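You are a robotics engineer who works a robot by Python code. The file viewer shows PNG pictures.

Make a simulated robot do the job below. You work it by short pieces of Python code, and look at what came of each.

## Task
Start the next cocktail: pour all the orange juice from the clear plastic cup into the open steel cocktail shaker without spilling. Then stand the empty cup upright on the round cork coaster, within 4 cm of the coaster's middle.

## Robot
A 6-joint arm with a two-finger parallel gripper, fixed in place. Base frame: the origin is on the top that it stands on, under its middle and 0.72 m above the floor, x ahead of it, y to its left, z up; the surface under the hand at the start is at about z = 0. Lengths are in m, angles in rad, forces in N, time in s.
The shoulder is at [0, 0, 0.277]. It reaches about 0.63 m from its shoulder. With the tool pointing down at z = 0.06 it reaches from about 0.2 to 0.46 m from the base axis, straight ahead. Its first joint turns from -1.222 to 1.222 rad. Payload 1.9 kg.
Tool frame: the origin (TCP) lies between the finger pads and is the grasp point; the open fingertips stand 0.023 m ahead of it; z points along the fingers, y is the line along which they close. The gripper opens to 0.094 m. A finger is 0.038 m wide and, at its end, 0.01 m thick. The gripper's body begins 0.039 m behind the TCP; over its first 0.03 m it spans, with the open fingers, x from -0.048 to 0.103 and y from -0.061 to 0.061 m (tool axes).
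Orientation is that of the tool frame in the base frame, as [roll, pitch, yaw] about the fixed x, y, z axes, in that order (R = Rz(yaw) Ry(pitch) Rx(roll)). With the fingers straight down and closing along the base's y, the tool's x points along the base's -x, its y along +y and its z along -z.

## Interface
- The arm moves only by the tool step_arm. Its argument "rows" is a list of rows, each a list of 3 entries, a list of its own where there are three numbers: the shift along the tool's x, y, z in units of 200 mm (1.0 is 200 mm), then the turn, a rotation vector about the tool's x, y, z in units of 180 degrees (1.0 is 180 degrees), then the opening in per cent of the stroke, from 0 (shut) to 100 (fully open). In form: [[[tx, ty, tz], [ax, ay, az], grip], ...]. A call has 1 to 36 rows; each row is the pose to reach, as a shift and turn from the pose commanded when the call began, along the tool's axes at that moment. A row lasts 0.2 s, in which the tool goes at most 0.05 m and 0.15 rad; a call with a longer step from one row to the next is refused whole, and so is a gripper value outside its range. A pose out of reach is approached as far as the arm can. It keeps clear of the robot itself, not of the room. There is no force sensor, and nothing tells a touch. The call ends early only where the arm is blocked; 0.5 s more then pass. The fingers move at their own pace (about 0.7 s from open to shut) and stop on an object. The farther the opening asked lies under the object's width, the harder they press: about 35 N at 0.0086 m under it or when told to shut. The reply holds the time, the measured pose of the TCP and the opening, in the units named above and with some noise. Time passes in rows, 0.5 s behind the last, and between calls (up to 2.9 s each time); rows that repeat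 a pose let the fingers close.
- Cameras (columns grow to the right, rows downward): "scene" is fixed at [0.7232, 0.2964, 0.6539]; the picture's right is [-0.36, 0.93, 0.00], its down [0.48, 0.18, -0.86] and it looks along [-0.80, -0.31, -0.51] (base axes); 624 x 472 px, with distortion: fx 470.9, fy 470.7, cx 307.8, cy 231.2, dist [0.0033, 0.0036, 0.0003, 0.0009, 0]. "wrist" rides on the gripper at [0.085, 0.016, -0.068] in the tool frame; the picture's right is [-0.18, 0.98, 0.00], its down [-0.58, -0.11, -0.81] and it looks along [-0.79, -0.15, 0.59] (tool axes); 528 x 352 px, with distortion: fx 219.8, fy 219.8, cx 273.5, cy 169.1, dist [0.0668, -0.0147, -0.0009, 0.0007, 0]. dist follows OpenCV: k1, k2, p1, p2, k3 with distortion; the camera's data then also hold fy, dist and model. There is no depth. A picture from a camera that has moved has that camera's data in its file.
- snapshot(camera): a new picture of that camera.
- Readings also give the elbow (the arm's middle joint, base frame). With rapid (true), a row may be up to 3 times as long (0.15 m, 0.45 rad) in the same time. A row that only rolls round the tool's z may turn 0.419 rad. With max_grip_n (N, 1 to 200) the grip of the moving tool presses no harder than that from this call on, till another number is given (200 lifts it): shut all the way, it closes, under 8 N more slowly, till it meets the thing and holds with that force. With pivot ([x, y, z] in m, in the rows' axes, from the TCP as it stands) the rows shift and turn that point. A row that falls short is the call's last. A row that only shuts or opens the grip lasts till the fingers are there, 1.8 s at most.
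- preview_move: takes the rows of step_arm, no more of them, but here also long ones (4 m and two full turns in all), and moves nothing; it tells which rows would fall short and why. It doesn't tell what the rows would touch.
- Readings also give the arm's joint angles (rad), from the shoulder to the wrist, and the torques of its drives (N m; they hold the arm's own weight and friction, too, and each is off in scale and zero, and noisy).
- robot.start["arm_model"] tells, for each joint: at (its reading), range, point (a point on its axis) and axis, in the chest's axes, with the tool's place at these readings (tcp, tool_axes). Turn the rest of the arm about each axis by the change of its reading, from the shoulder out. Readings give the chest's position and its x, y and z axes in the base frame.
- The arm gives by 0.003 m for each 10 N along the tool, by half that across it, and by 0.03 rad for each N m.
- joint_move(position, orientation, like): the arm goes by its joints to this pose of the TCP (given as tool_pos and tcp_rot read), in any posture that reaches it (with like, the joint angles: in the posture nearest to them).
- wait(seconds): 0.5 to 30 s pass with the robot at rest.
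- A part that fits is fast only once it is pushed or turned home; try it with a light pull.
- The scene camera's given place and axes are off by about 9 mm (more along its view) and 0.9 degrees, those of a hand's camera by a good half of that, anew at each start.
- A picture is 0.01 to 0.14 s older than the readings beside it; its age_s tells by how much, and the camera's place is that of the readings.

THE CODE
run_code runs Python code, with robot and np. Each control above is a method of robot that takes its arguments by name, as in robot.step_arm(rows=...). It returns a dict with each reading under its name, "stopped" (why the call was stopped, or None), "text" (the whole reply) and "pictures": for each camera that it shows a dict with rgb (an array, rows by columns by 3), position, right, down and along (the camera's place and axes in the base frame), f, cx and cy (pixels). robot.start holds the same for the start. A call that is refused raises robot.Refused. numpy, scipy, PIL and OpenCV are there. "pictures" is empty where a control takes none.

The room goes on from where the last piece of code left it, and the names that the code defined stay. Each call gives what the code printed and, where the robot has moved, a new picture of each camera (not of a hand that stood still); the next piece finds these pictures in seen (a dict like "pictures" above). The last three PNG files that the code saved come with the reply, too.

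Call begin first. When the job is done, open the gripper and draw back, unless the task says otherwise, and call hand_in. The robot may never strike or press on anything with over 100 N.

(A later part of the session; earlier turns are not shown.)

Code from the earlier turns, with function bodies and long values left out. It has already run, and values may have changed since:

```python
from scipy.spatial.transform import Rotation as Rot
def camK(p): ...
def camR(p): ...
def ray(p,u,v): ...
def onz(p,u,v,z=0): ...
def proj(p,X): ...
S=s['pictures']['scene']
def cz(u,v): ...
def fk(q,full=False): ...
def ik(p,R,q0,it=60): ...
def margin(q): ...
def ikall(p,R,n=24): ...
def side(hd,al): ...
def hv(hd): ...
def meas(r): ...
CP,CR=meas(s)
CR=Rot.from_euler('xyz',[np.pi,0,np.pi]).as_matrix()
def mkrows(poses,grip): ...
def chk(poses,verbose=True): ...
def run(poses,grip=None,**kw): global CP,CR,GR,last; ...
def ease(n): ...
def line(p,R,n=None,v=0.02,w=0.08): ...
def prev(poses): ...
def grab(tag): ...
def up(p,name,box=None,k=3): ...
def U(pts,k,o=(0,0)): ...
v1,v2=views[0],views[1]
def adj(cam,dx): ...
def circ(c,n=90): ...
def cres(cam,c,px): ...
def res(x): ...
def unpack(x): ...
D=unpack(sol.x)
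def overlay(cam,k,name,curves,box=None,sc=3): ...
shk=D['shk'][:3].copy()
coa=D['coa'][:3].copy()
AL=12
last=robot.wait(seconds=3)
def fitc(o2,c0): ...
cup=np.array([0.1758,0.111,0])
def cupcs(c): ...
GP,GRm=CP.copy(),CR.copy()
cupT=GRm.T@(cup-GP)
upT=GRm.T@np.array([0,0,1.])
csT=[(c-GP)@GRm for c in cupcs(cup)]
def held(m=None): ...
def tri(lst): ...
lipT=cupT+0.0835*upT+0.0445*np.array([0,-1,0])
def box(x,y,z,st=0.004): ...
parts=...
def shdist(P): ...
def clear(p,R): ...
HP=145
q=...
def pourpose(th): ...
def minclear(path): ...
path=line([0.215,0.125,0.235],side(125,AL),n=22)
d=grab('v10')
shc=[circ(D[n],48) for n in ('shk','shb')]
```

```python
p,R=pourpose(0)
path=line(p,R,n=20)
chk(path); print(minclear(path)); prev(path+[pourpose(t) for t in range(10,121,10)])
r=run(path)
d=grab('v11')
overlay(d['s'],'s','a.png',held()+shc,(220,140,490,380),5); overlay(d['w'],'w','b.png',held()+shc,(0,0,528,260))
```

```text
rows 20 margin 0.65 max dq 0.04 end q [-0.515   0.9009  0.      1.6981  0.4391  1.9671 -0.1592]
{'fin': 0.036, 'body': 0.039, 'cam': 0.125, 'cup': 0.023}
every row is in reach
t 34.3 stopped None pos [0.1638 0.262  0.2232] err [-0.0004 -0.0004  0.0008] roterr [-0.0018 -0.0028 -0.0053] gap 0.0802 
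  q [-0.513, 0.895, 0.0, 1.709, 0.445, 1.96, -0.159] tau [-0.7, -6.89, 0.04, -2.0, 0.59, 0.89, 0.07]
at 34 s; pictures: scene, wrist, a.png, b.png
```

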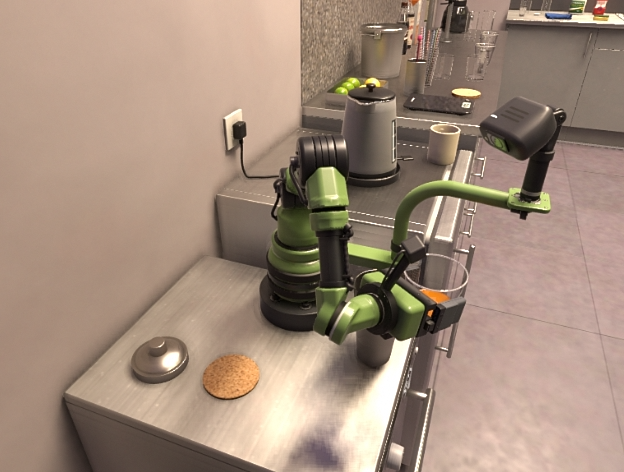

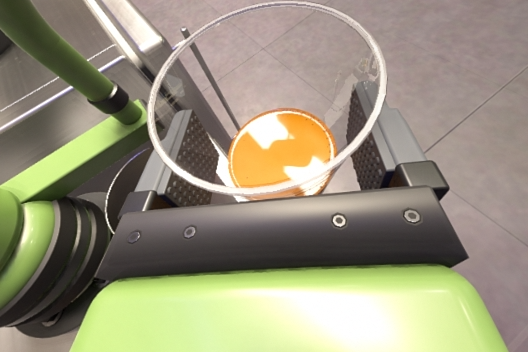

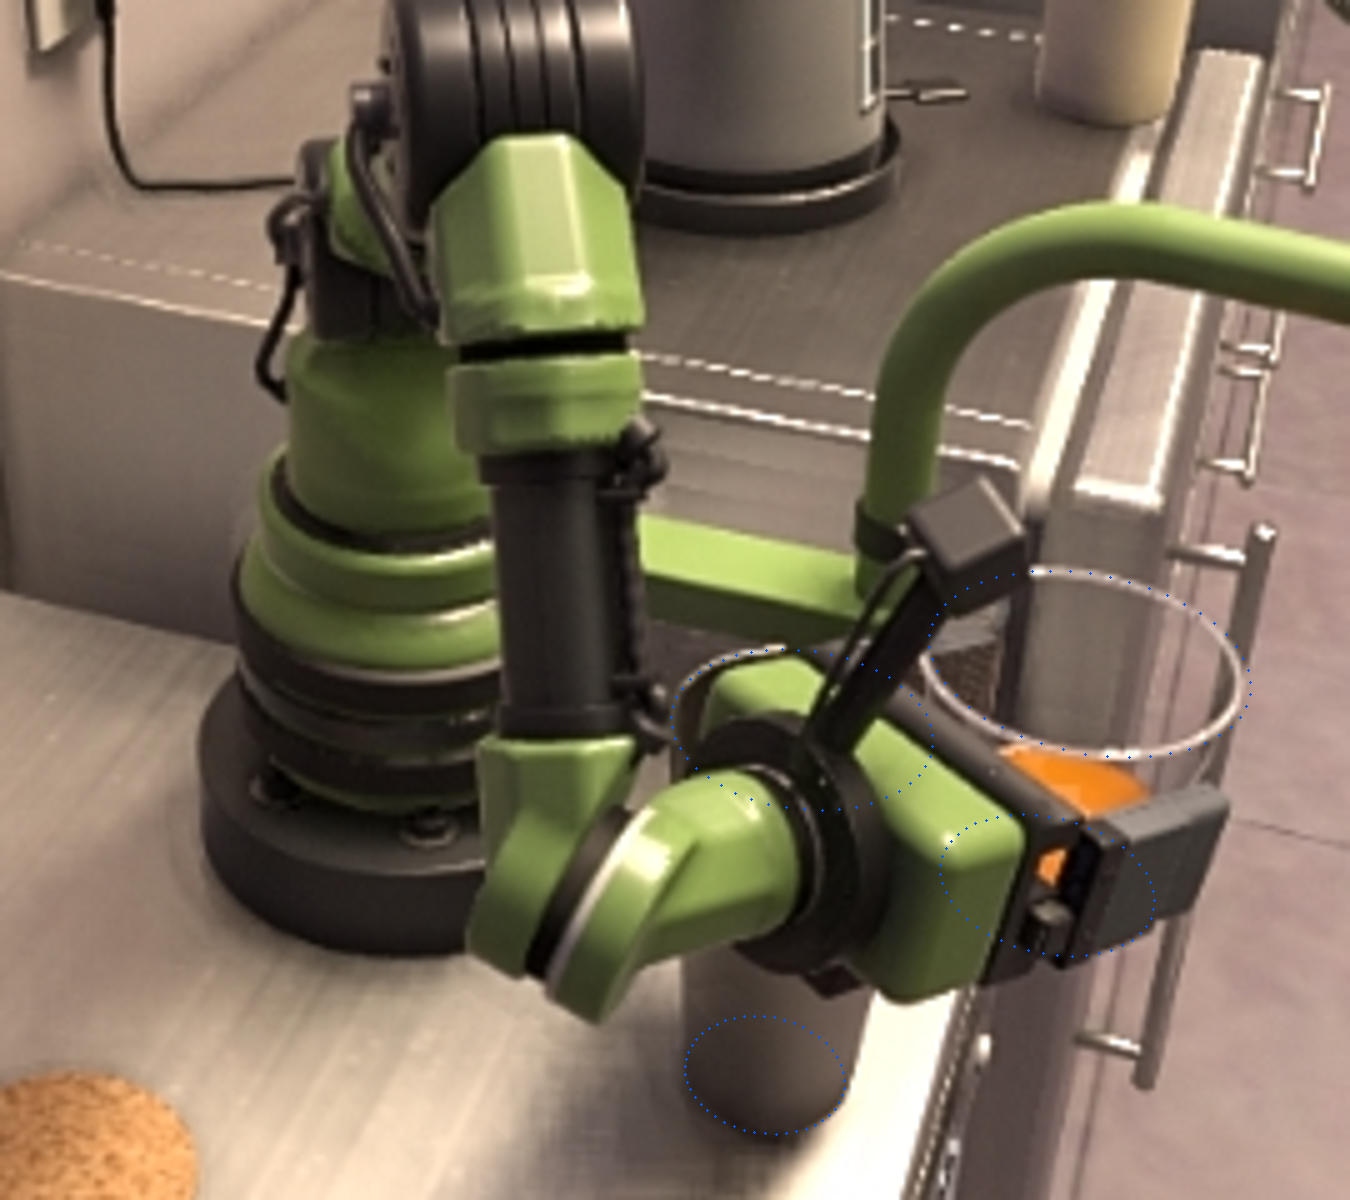

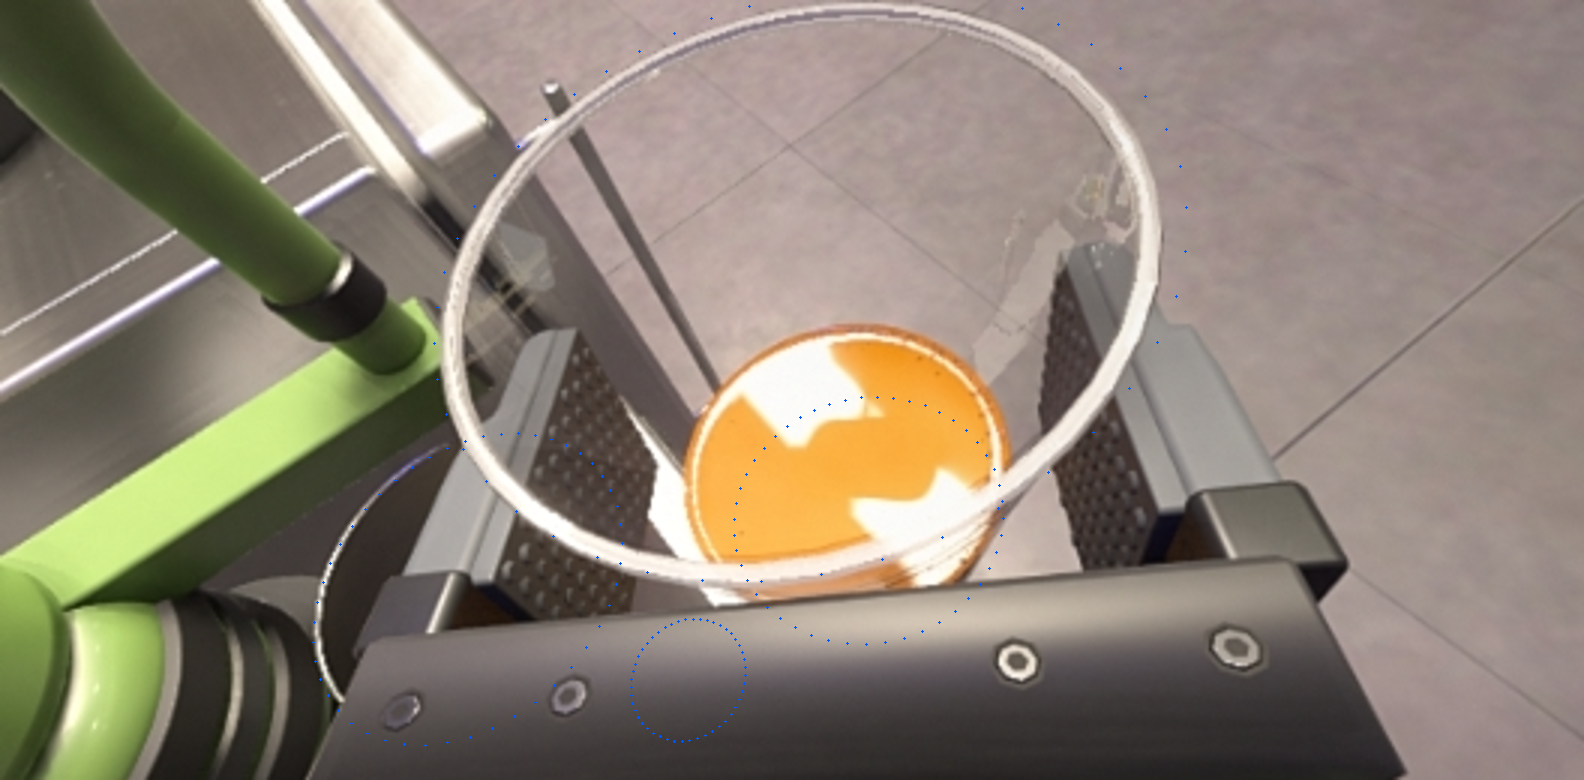

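```python
def tiltpath(a,b,n): return [pourpose(a+(b-a)*t) for t in ease(n)]
path=tiltpath(0,50,22); chk(path)
r=run(path)
d=grab('v12')
def lipline():
    p,R=meas(last); L=p+R@lipT; return [np.array([[L[0],L[1],z] for z in np.linspace(L[2],shk[2],8)])]
overlay(d['s'],'s','a.png',held()+shc,(280,180,490,380),6); overlay(d['w'],'w','b.png',shc+lipline(),(0,0,528,300))
```

```text
rows 22 margin 0.55 max dq 0.08 end q [-0.4248  0.82    0.      2.0164  0.5726  1.8845 -1.2026]
t 38.9 stopped None pos [0.1442 0.2356 0.2269] err [-0.0005  0.001  -0.    ] roterr [ 0.0021 -0.0007 -0.0016] gap 0.0802 
  q [-0.424, 0.817, 0.0, 2.019, 0.572, 1.885, -1.204] tau [-0.39, -5.57, 0.02, -1.19, 0.37, 0.92, 0.02]
at 39 s; pictures: scene, wrist, a.png, b.png
```

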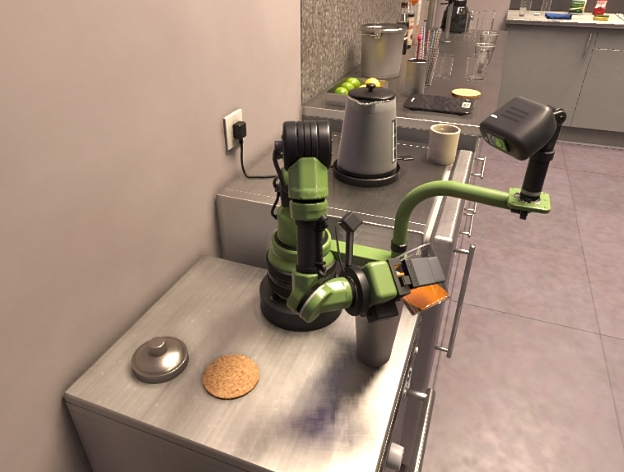

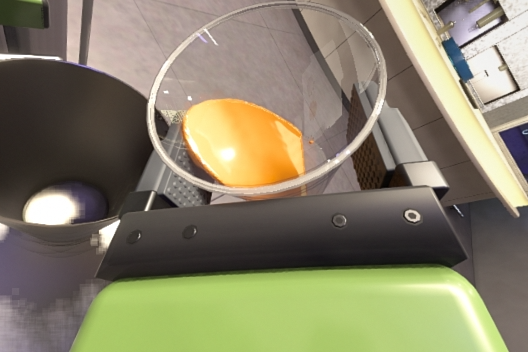

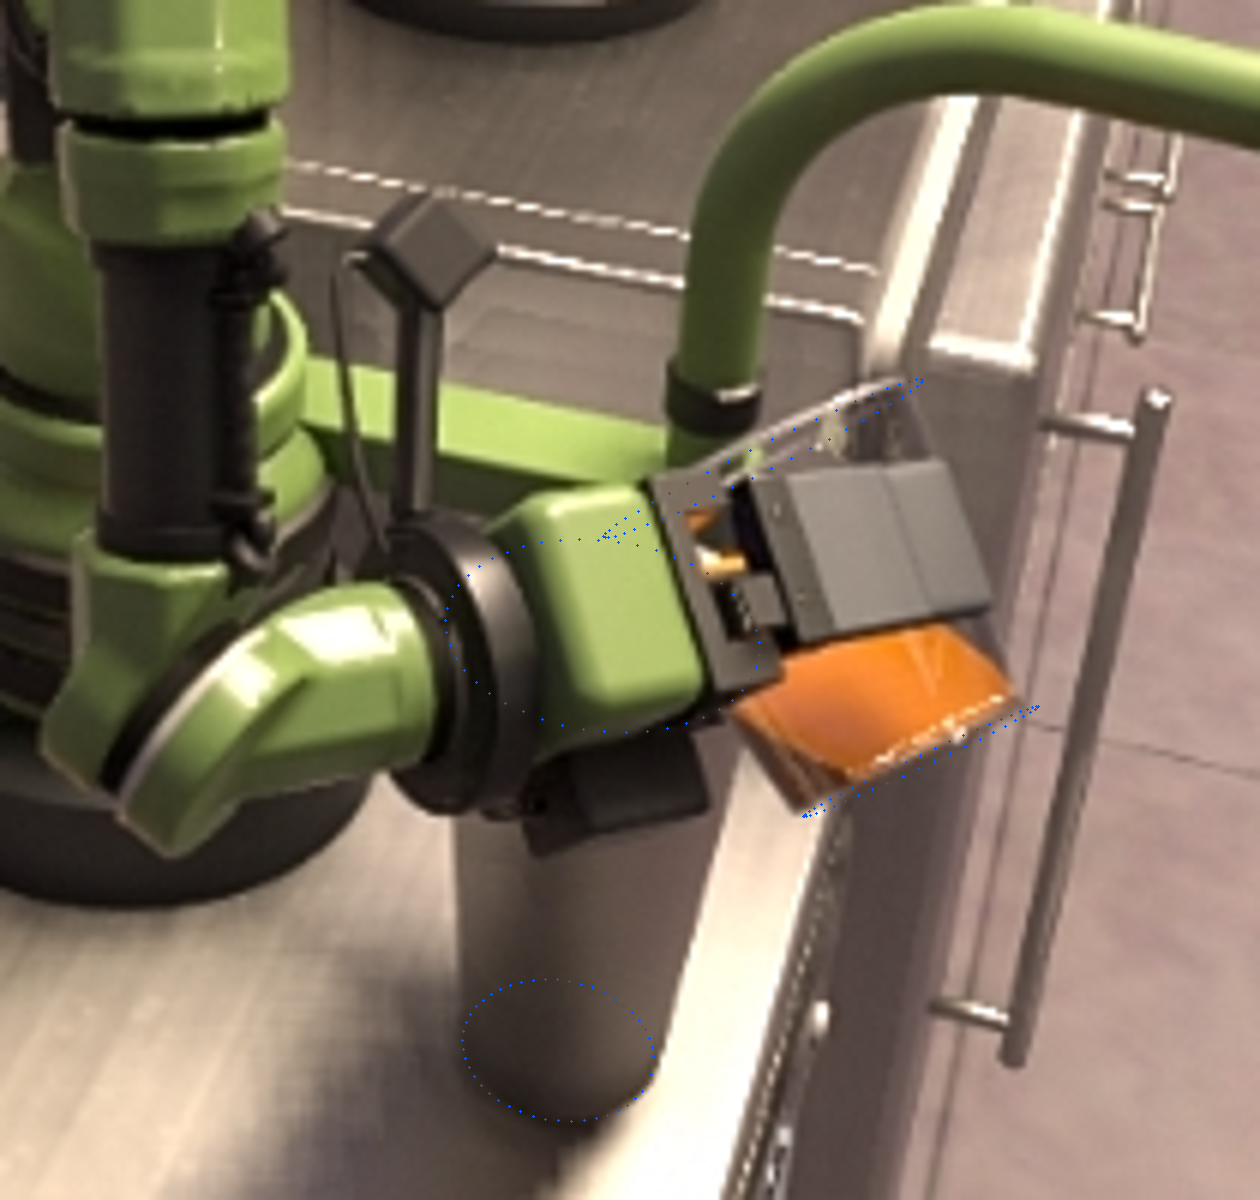

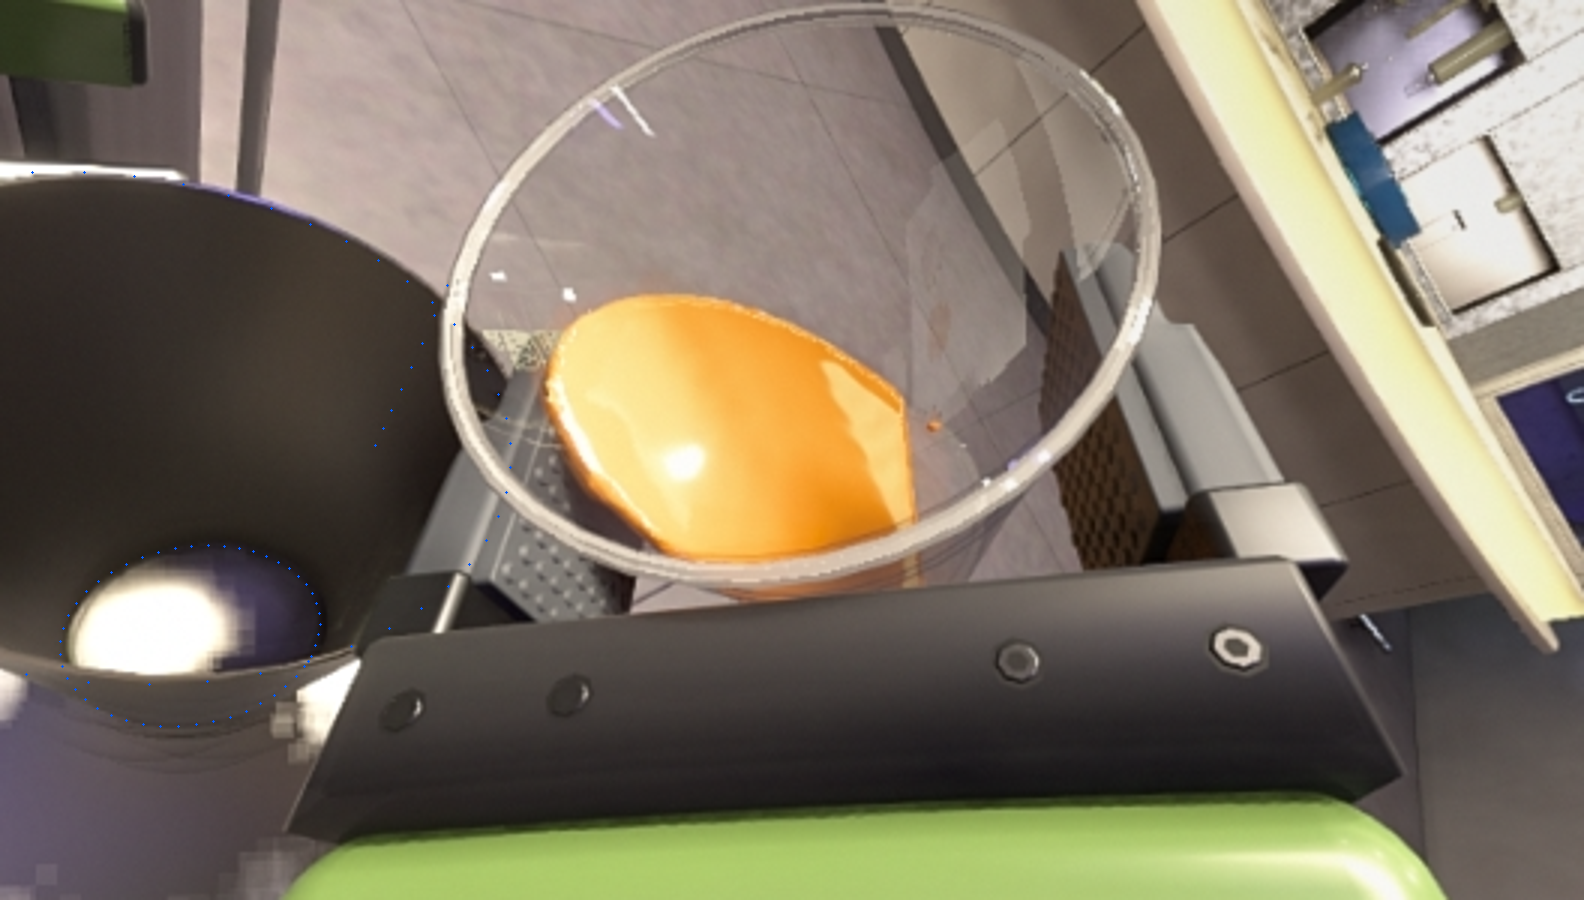

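```python
w=np.interp(np.arange(36),[0,2,20,26,32,35],[0.6,1.6,1.7,2.6,2.6,0.6]); ths=50+np.cumsum(w)/w.sum()*65
print(ths.round(1))
path=[pourpose(t) for t in ths]; chk(path); print(minclear(path))
r=run(path)
d=grab('v13')
up(d['s'],'a.png',(280,180,490,400),6); up(d['w'],'b.png',(0,0,528,300))
```

```text
[ 50.6  51.7  53.3  54.8  56.4  58.   59.6  61.2  62.9  64.5  66.1  67.7
  69.4  71.   72.7  74.3  76.   77.6  79.3  81.   82.6  84.5  86.5  88.6
  90.8  93.3  95.8  98.4 101.  103.5 106.1 108.7 111.2 113.2 114.4 115. ]
rows 36 margin 0.29 max dq 0.06 end q [-0.2954  0.804   0.      2.2767  0.3965  2.0799 -2.6498]
{'fin': 0.012, 'body': 0.014, 'cam': 0.052, 'cup': 0.029}
t 47.1 stopped None pos [0.1142 0.1875 0.2525] err [ 0.0014 -0.0015  0.0002] roterr [-0.002   0.0011 -0.0003] gap 0.0801 
  q [-0.293, 0.801, 0.0, 2.274, 0.394, 2.082, -2.646] tau [-0.45, -4.64, -0.01, -0.72, -0.01, 0.73, 0.01]
at 47 s; pictures: scene, wrist, a.png, b.png
```

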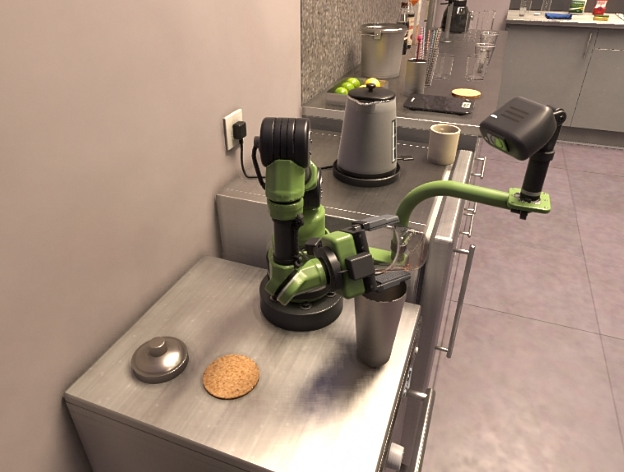

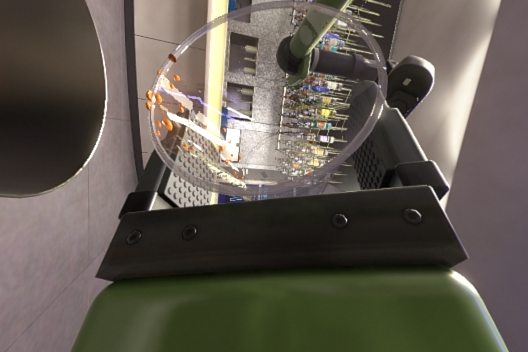

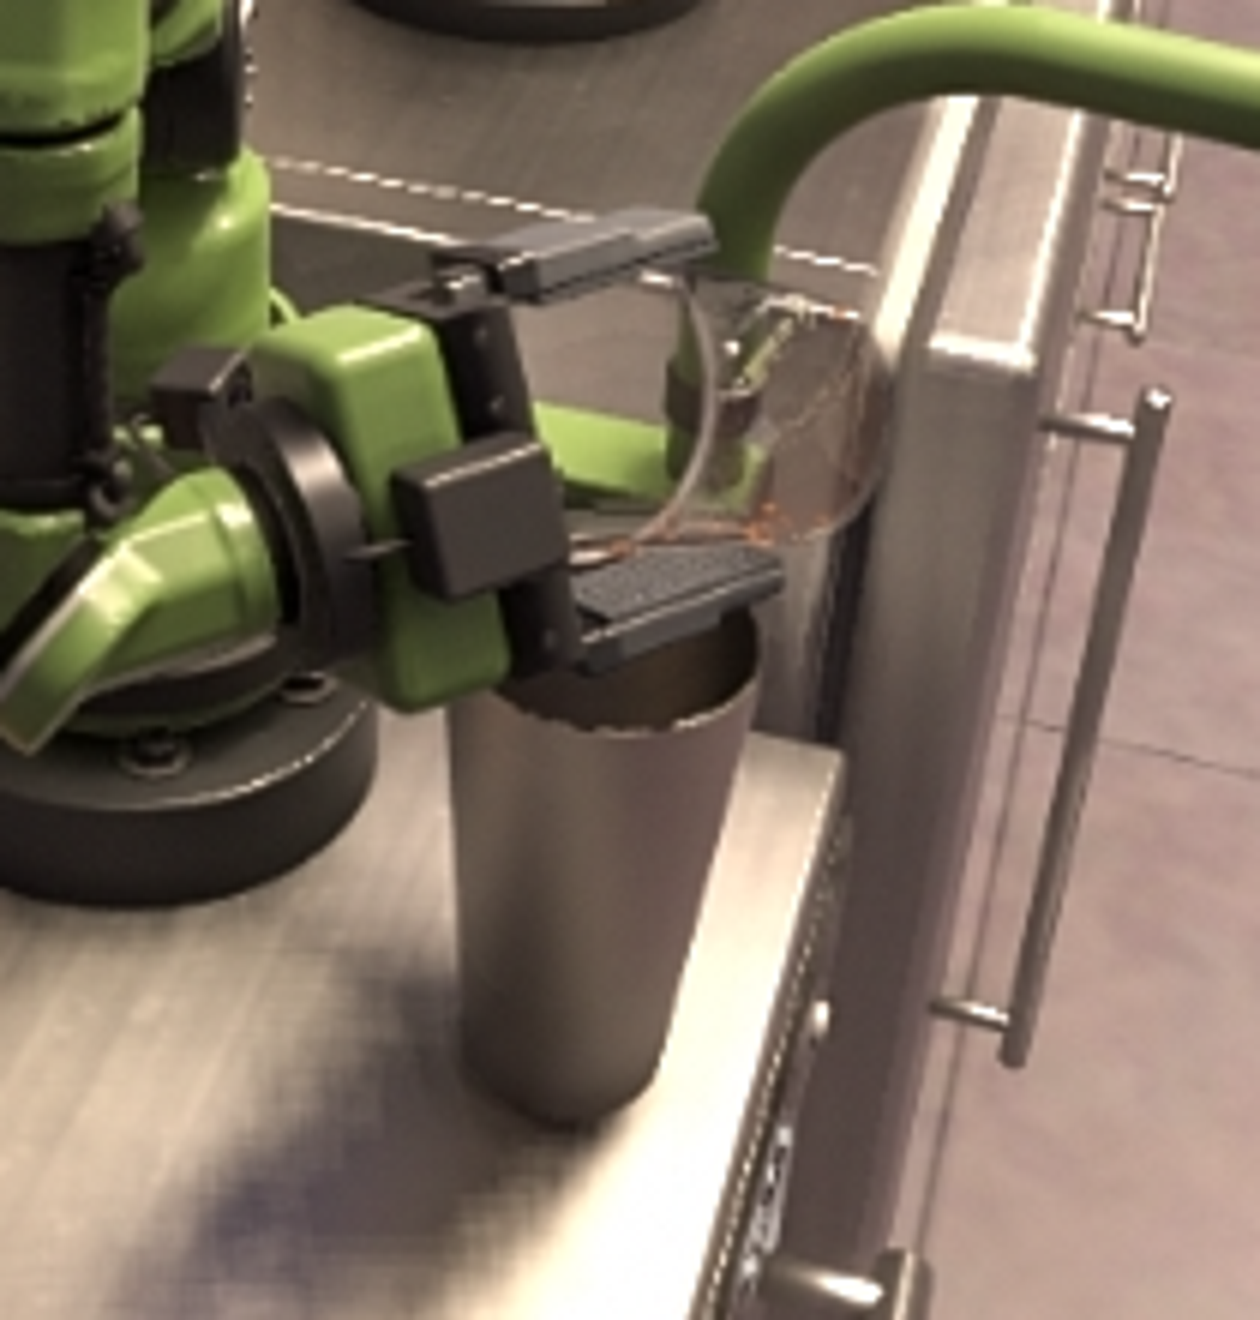

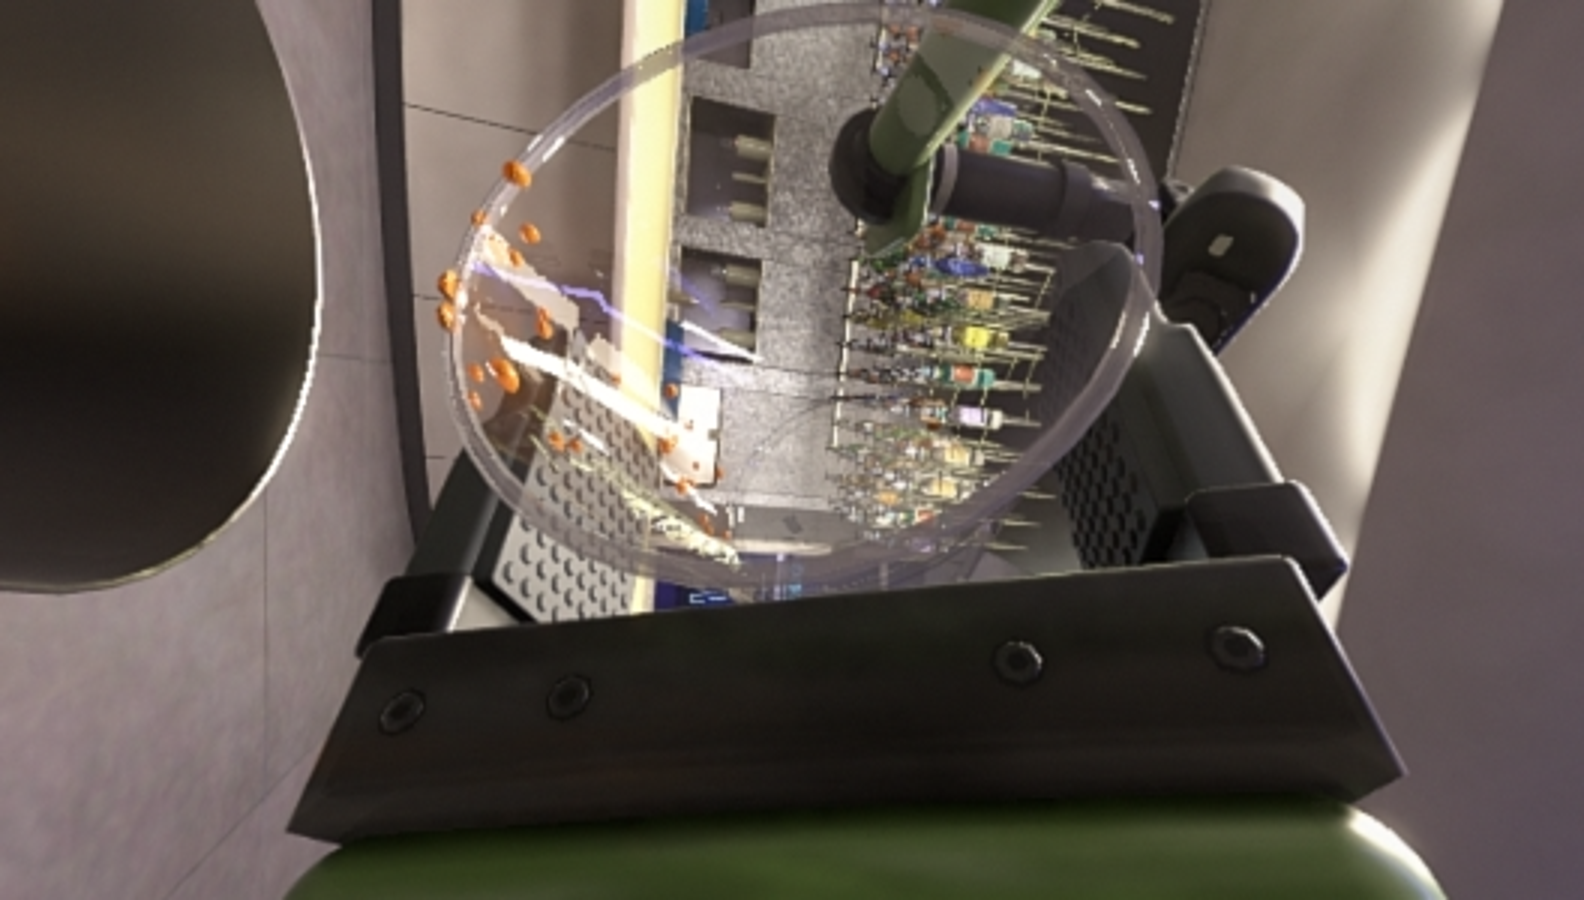

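```python
path=tiltpath(115,122,5); chk(path); print(minclear(path))
r=run(path)
last=robot.wait(seconds=5)
d=grab('v14')
up(d['w'],'b.png',(0,0,528,300))
```

```text
rows 5 margin 0.20 max dq 0.05 end q [-0.2809  0.8097  0.      2.2972  0.3582  2.0972 -2.8042]
{'fin': 0.022, 'body': 0.014, 'cam': 0.046, 'cup': 0.042}
t 48.6 stopped None pos [0.1095 0.1834 0.2541] err [0.001  0.0006 0.0001] roterr [ 0.0044 -0.003  -0.0009] gap 0.0801 
  q [-0.278, 0.81, 0.0, 2.297, 0.356, 2.098, -2.808] tau [-0.2, -4.46, -0.03, -0.06, -0.07, 0.75, 0.0]
at 54 s; pictures: scene, wrist, b.png
```

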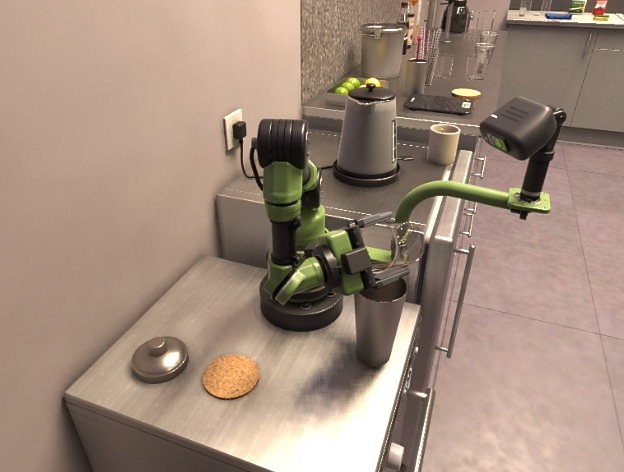

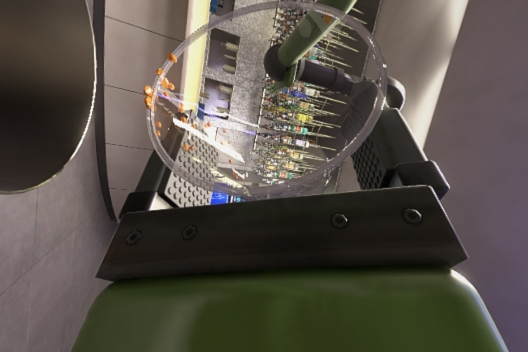

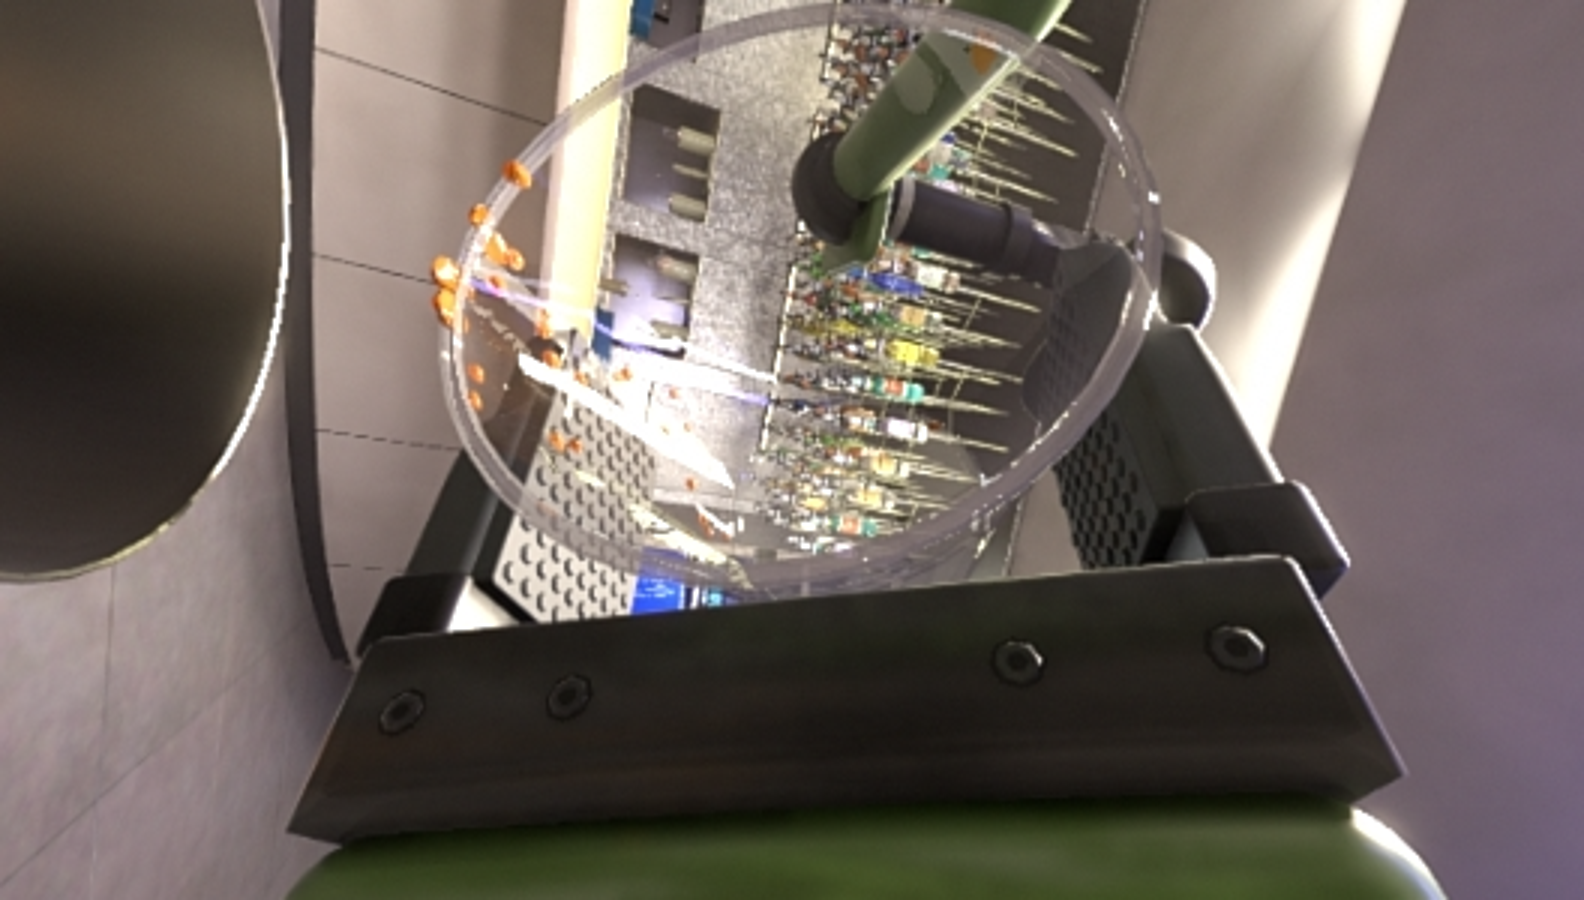

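```python
last=robot.wait(seconds=5)
path=tiltpath(122,50,22); chk(path); print(minclear(path))
r=run(path)
d=grab('v15')
up(d['w'],'b.png',(0,0,528,300))
```

```text
rows 22 margin 0.21 max dq 0.11 end q [-0.4248  0.82    0.      2.0164  0.5726  1.8845 -1.2026]
{'fin': 0.012, 'body': 0.014, 'cam': 0.046, 'cup': 0.029}
t 63.3 stopped None pos [0.1426 0.2333 0.2277] err [-0.0021 -0.0013  0.0008] roterr [ 0.0022 -0.0033 -0.0014] gap 0.0801 
  q [-0.424, 0.815, 0.0, 2.021, 0.574, 1.881, -1.206] tau [-0.58, -6.37, -0.08, -1.15, 0.35, 0.75, 0.07]
at 63 s; pictures: scene, wrist, b.png
```

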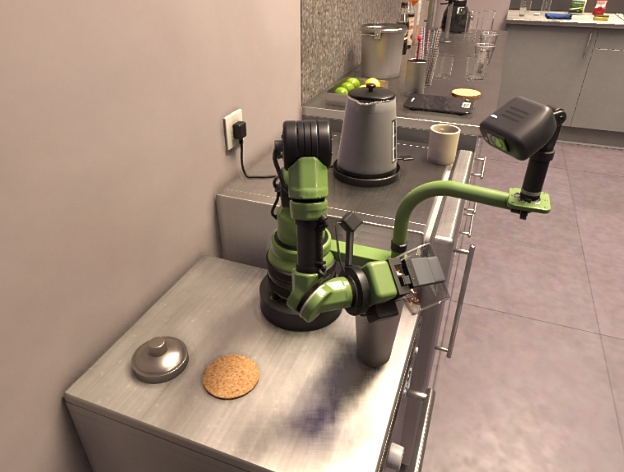

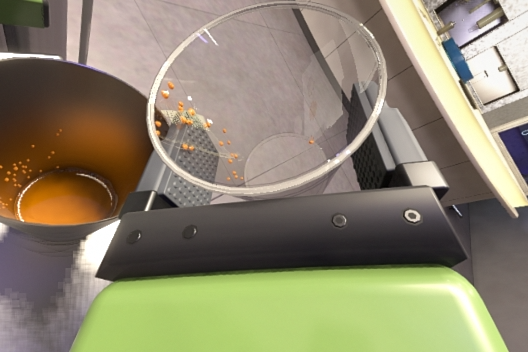

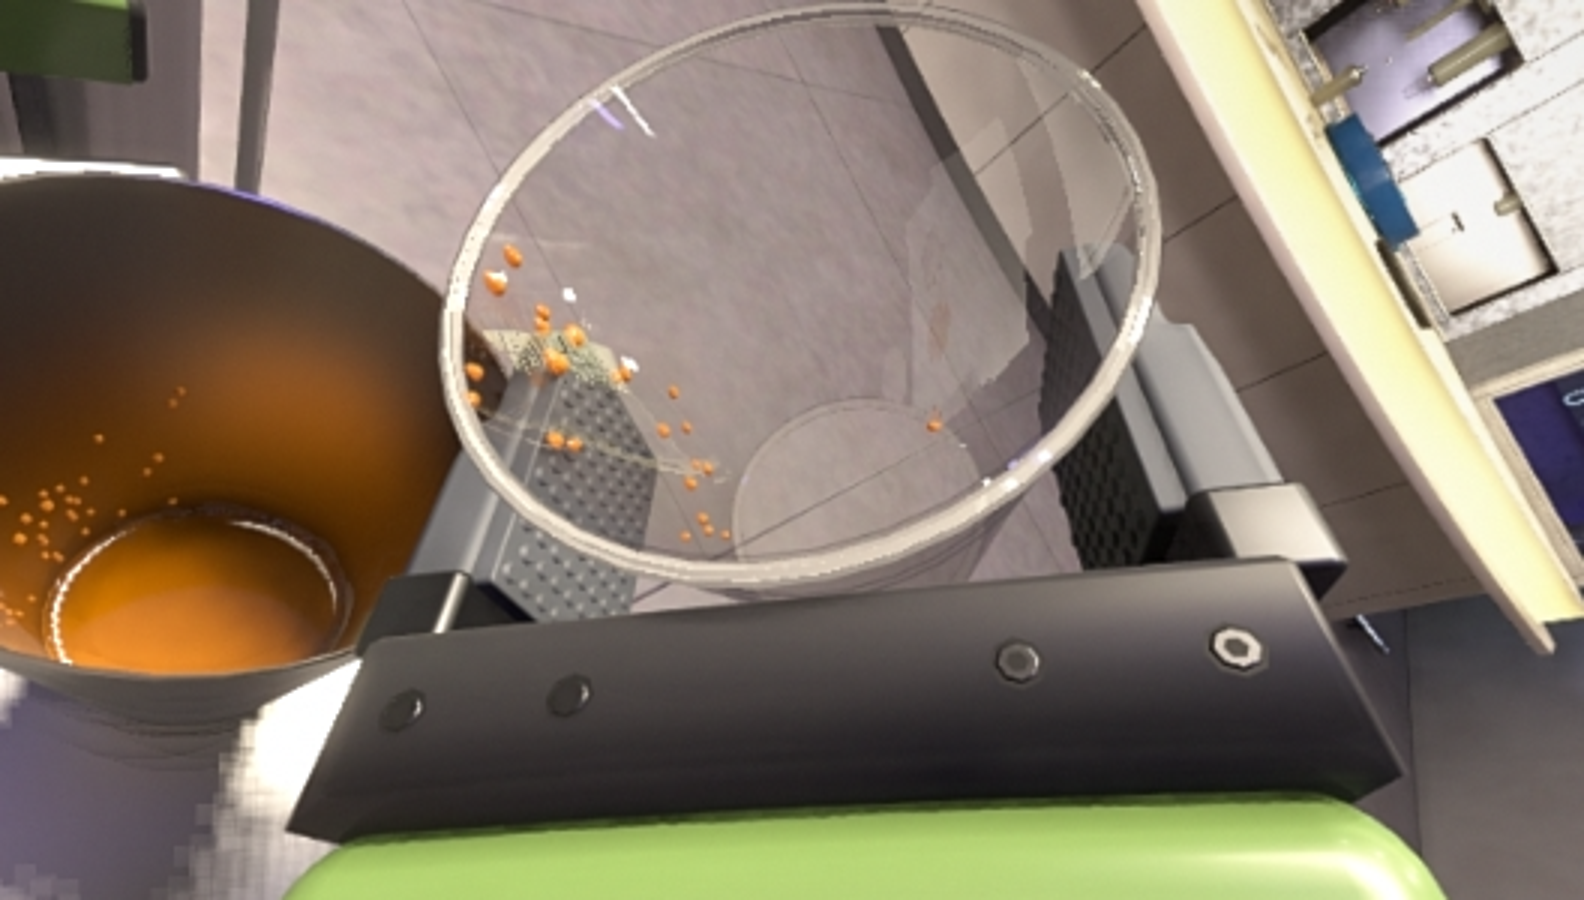

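```python
path=tiltpath(50,0,16); chk(path); print(minclear(path))
r=run(path)
HQ=-98
W0=CP-0.167*CR[:,2]
Rq=side(HQ,AL); Pq=np.array([coa[0],coa[1],0.12])-Rq@cupT; W1=Pq-0.167*Rq[:,2]
print(W0,W1)
def swing(t):
    R=side(HP+(HQ-HP)*t,AL); W=W0+(W1-W0)*t; W[2]=np.interp(t,[0,0.5,1],[W0[2],W0[2],W1[2]])
    return W+0.167*R[:,2],R
sw=[swing(t) for t in ease(60)]
Q=chk(sw); print(Q[::6].round(2)); print(minclear(sw)); prev(sw[1::2])
```

```text
rows 16 margin 0.55 max dq 0.10 end q [-0.515   0.9009  0.      1.6981  0.4391  1.9671 -0.1592]
{'fin': 0.014, 'body': 0.025, 'cam': 0.089, 'cup': 0.032}
t 66.8 stopped None pos [0.1642 0.2609 0.2231] err [ 0.     -0.0015  0.0007] roterr [ 0.0056 -0.003  -0.0007] gap 0.0801 
  q [-0.511, 0.899, 0.0, 1.703, 0.438, 1.965, -0.168] tau [-0.37, -6.49, -0.09, -2.05, 0.37, 0.95, 0.02]
[0.298  0.1687 0.2571] [0.2586 0.1345 0.2017]
rows 60 margin -1.94 max dq 0.14 end q [-0.4798  0.9987  0.      1.9552  4.8047  1.7747 -0.704 ]
[[-0.51  0.9   0.    1.7   0.44  1.97 -0.16]
 [-0.51  0.9   0.    1.71  0.61  1.87 -0.09]
 [-0.51  0.89  0.    1.73  0.99  1.65  0.03]
 [-0.51  0.87  0.    1.77  1.55  1.35  0.09]
 [-0.5   0.86  0.    1.82  2.28  1.12 -0.06]
 [-0.5   0.85  0.    1.86  3.08  1.11 -0.4 ]
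 [-0.49  0.89  0.    1.9   3.69  1.35 -0.66]
 [-0.49  0.94  0.    1.93  4.15  1.58 -0.75]
 [-0.48  0.97  0.    1.94  4.51  1.72 -0.74]
 [-0.48  0.99  0.    1.95  4.74  1.77 -0.71]]
{'fin': 0.037, 'body': 0.039, 'cam': 0.126, 'cup': 0.036}
would fall short: row 15, 16, 17, 18, 19, 20, 21, 22, 23, 24, 25, 26, 27, 28, 29, 30 (row 15: joint 4 at its end (1 is at the shoulder); short by 0.007 m and 0.07 rad; another posture of the arm reaches the last pose)
at 67 s; pictures: scene, wrist
```

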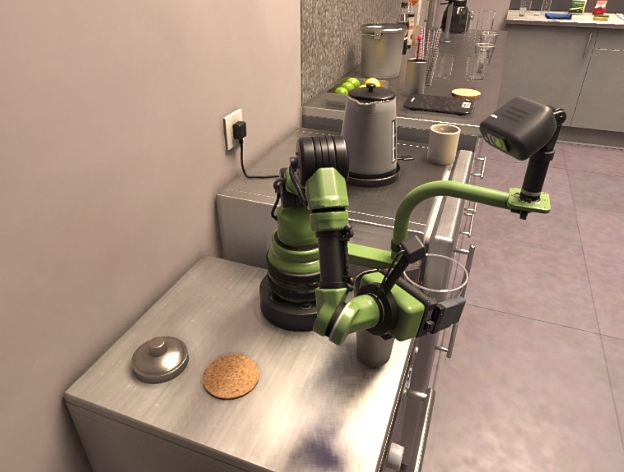

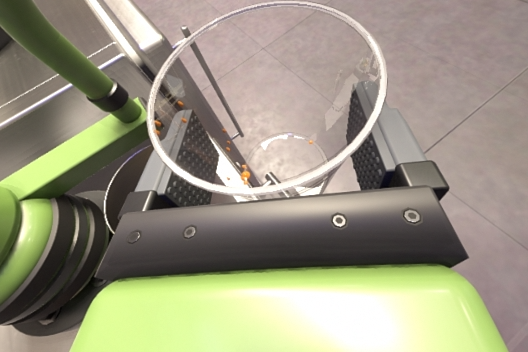

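```python
from scipy.interpolate import PchipInterpolator
HQ=250
Rq=side(HQ,AL); Pq=np.array([coa[0],coa[1],0.07])-Rq@cupT; W1=Pq-0.167*Rq[:,2]
keys=np.array([[*W0,145],[0.33,0.09,0.255,145],[0.345,0.03,0.22,158],[0.345,0.02,0.19,190],[0.335,0.07,0.175,222],[*W1,HQ]])
sp=PchipInterpolator([0,0.2,0.4,0.6,0.8,1],keys)
def swing(t):
    k=sp(t); R=side(k[3],AL); return k[:3]+0.167*R[:,2],R
sw=[swing(t) for t in ease(36)]
Q=chk(sw); print(Q[::3].round(2)); print(minclear(sw)); prev(sw)
allp=np.vstack(list(parts.values()))
print('min radius from column',min(np.linalg.norm((allp@R.T+p)[:,:2],axis=1).min() for p,R in sw),'min z',min((allp@R.T+p)[:,2].min() for p,R in sw),'min y',min((allp@R.T+p)[:,1].min() for p,R in sw))
print(max(np.linalg.norm(a[0]-b[0]) for a,b in zip(sw,sw[1:])),max(Rot.from_matrix(a[1].T@b[1]).magnitude() for a,b in zip(sw,sw[1:])))
```

```text
rows 36 margin 0.62 max dq 0.14 end q [-0.4034  1.2178  0.      1.6937 -1.3781  1.8409 -0.749 ]
[[-0.51  0.9   0.    1.7   0.44  1.97 -0.16]
 [-0.47  0.9   0.    1.7   0.39  1.99 -0.19]
 [-0.39  0.9   0.    1.71  0.29  2.04 -0.24]
 [-0.29  0.9   0.    1.7   0.16  2.1  -0.3 ]
 [-0.17  0.95  0.    1.68 -0.05  2.18 -0.43]
 [-0.08  1.03  0.    1.64 -0.35  2.23 -0.6 ]
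 [-0.06  1.1   0.    1.62 -0.74  2.23 -0.77]
 [-0.09  1.14  0.    1.6  -1.04  2.16 -0.86]
 [-0.19  1.17  0.    1.6  -1.2   2.08 -0.88]
 [-0.28  1.19  0.    1.63 -1.3   1.98 -0.85]
 [-0.35  1.2   0.    1.67 -1.35  1.89 -0.79]
 [-0.39  1.22  0.    1.69 -1.37  1.85 -0.76]]
{'fin': 0.035, 'body': 0.039, 'cam': 0.126, 'cup': 0.02}
every row is in reach
min radius from column 0.12415707935791688 min z 0.07 min y -0.09780910086009525
0.025243019937141037 0.1376960276549366
at 67 s; pictures: scene, wrist
```

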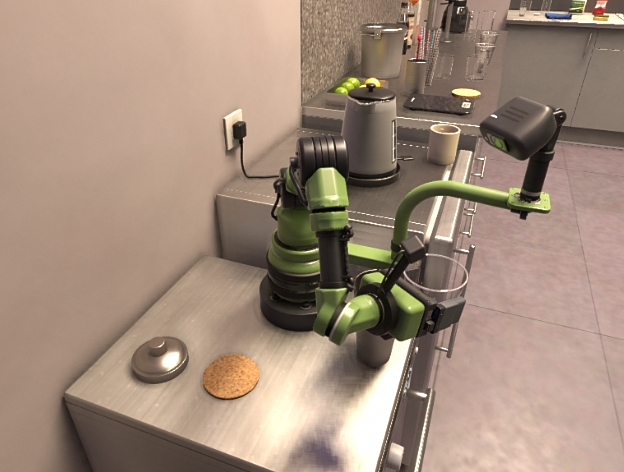

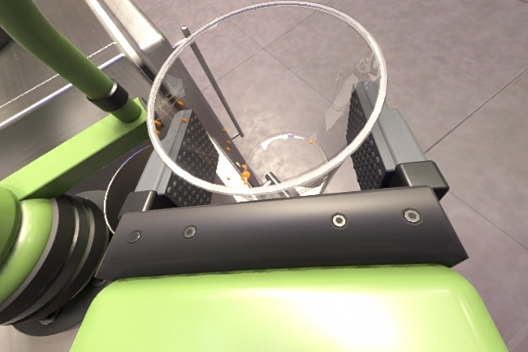

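```python
r=run(sw)
d=grab('v16')
cc=[circ(D['coa'],48)]
overlay(d['s'],'s','a.png',held()+cc+shc,(110,220,440,450),4); overlay(d['w'],'w','b.png',held()+cc,(0,0,528,260))
```

```text
t 74.3 stopped None pos [ 0.238  -0.0291  0.1167] err [-0.0005 -0.0012 -0.0003] roterr [-0.0003  0.0009 -0.0027] gap 0.0801 
  q [-0.401, 1.216, 0.0, 1.695, -1.377, 1.843, -0.75] tau [-0.58, -6.18, -0.04, -0.92, -0.21, 0.72, -0.03]
at 74 s; pictures: scene, wrist, a.png, b.png
```

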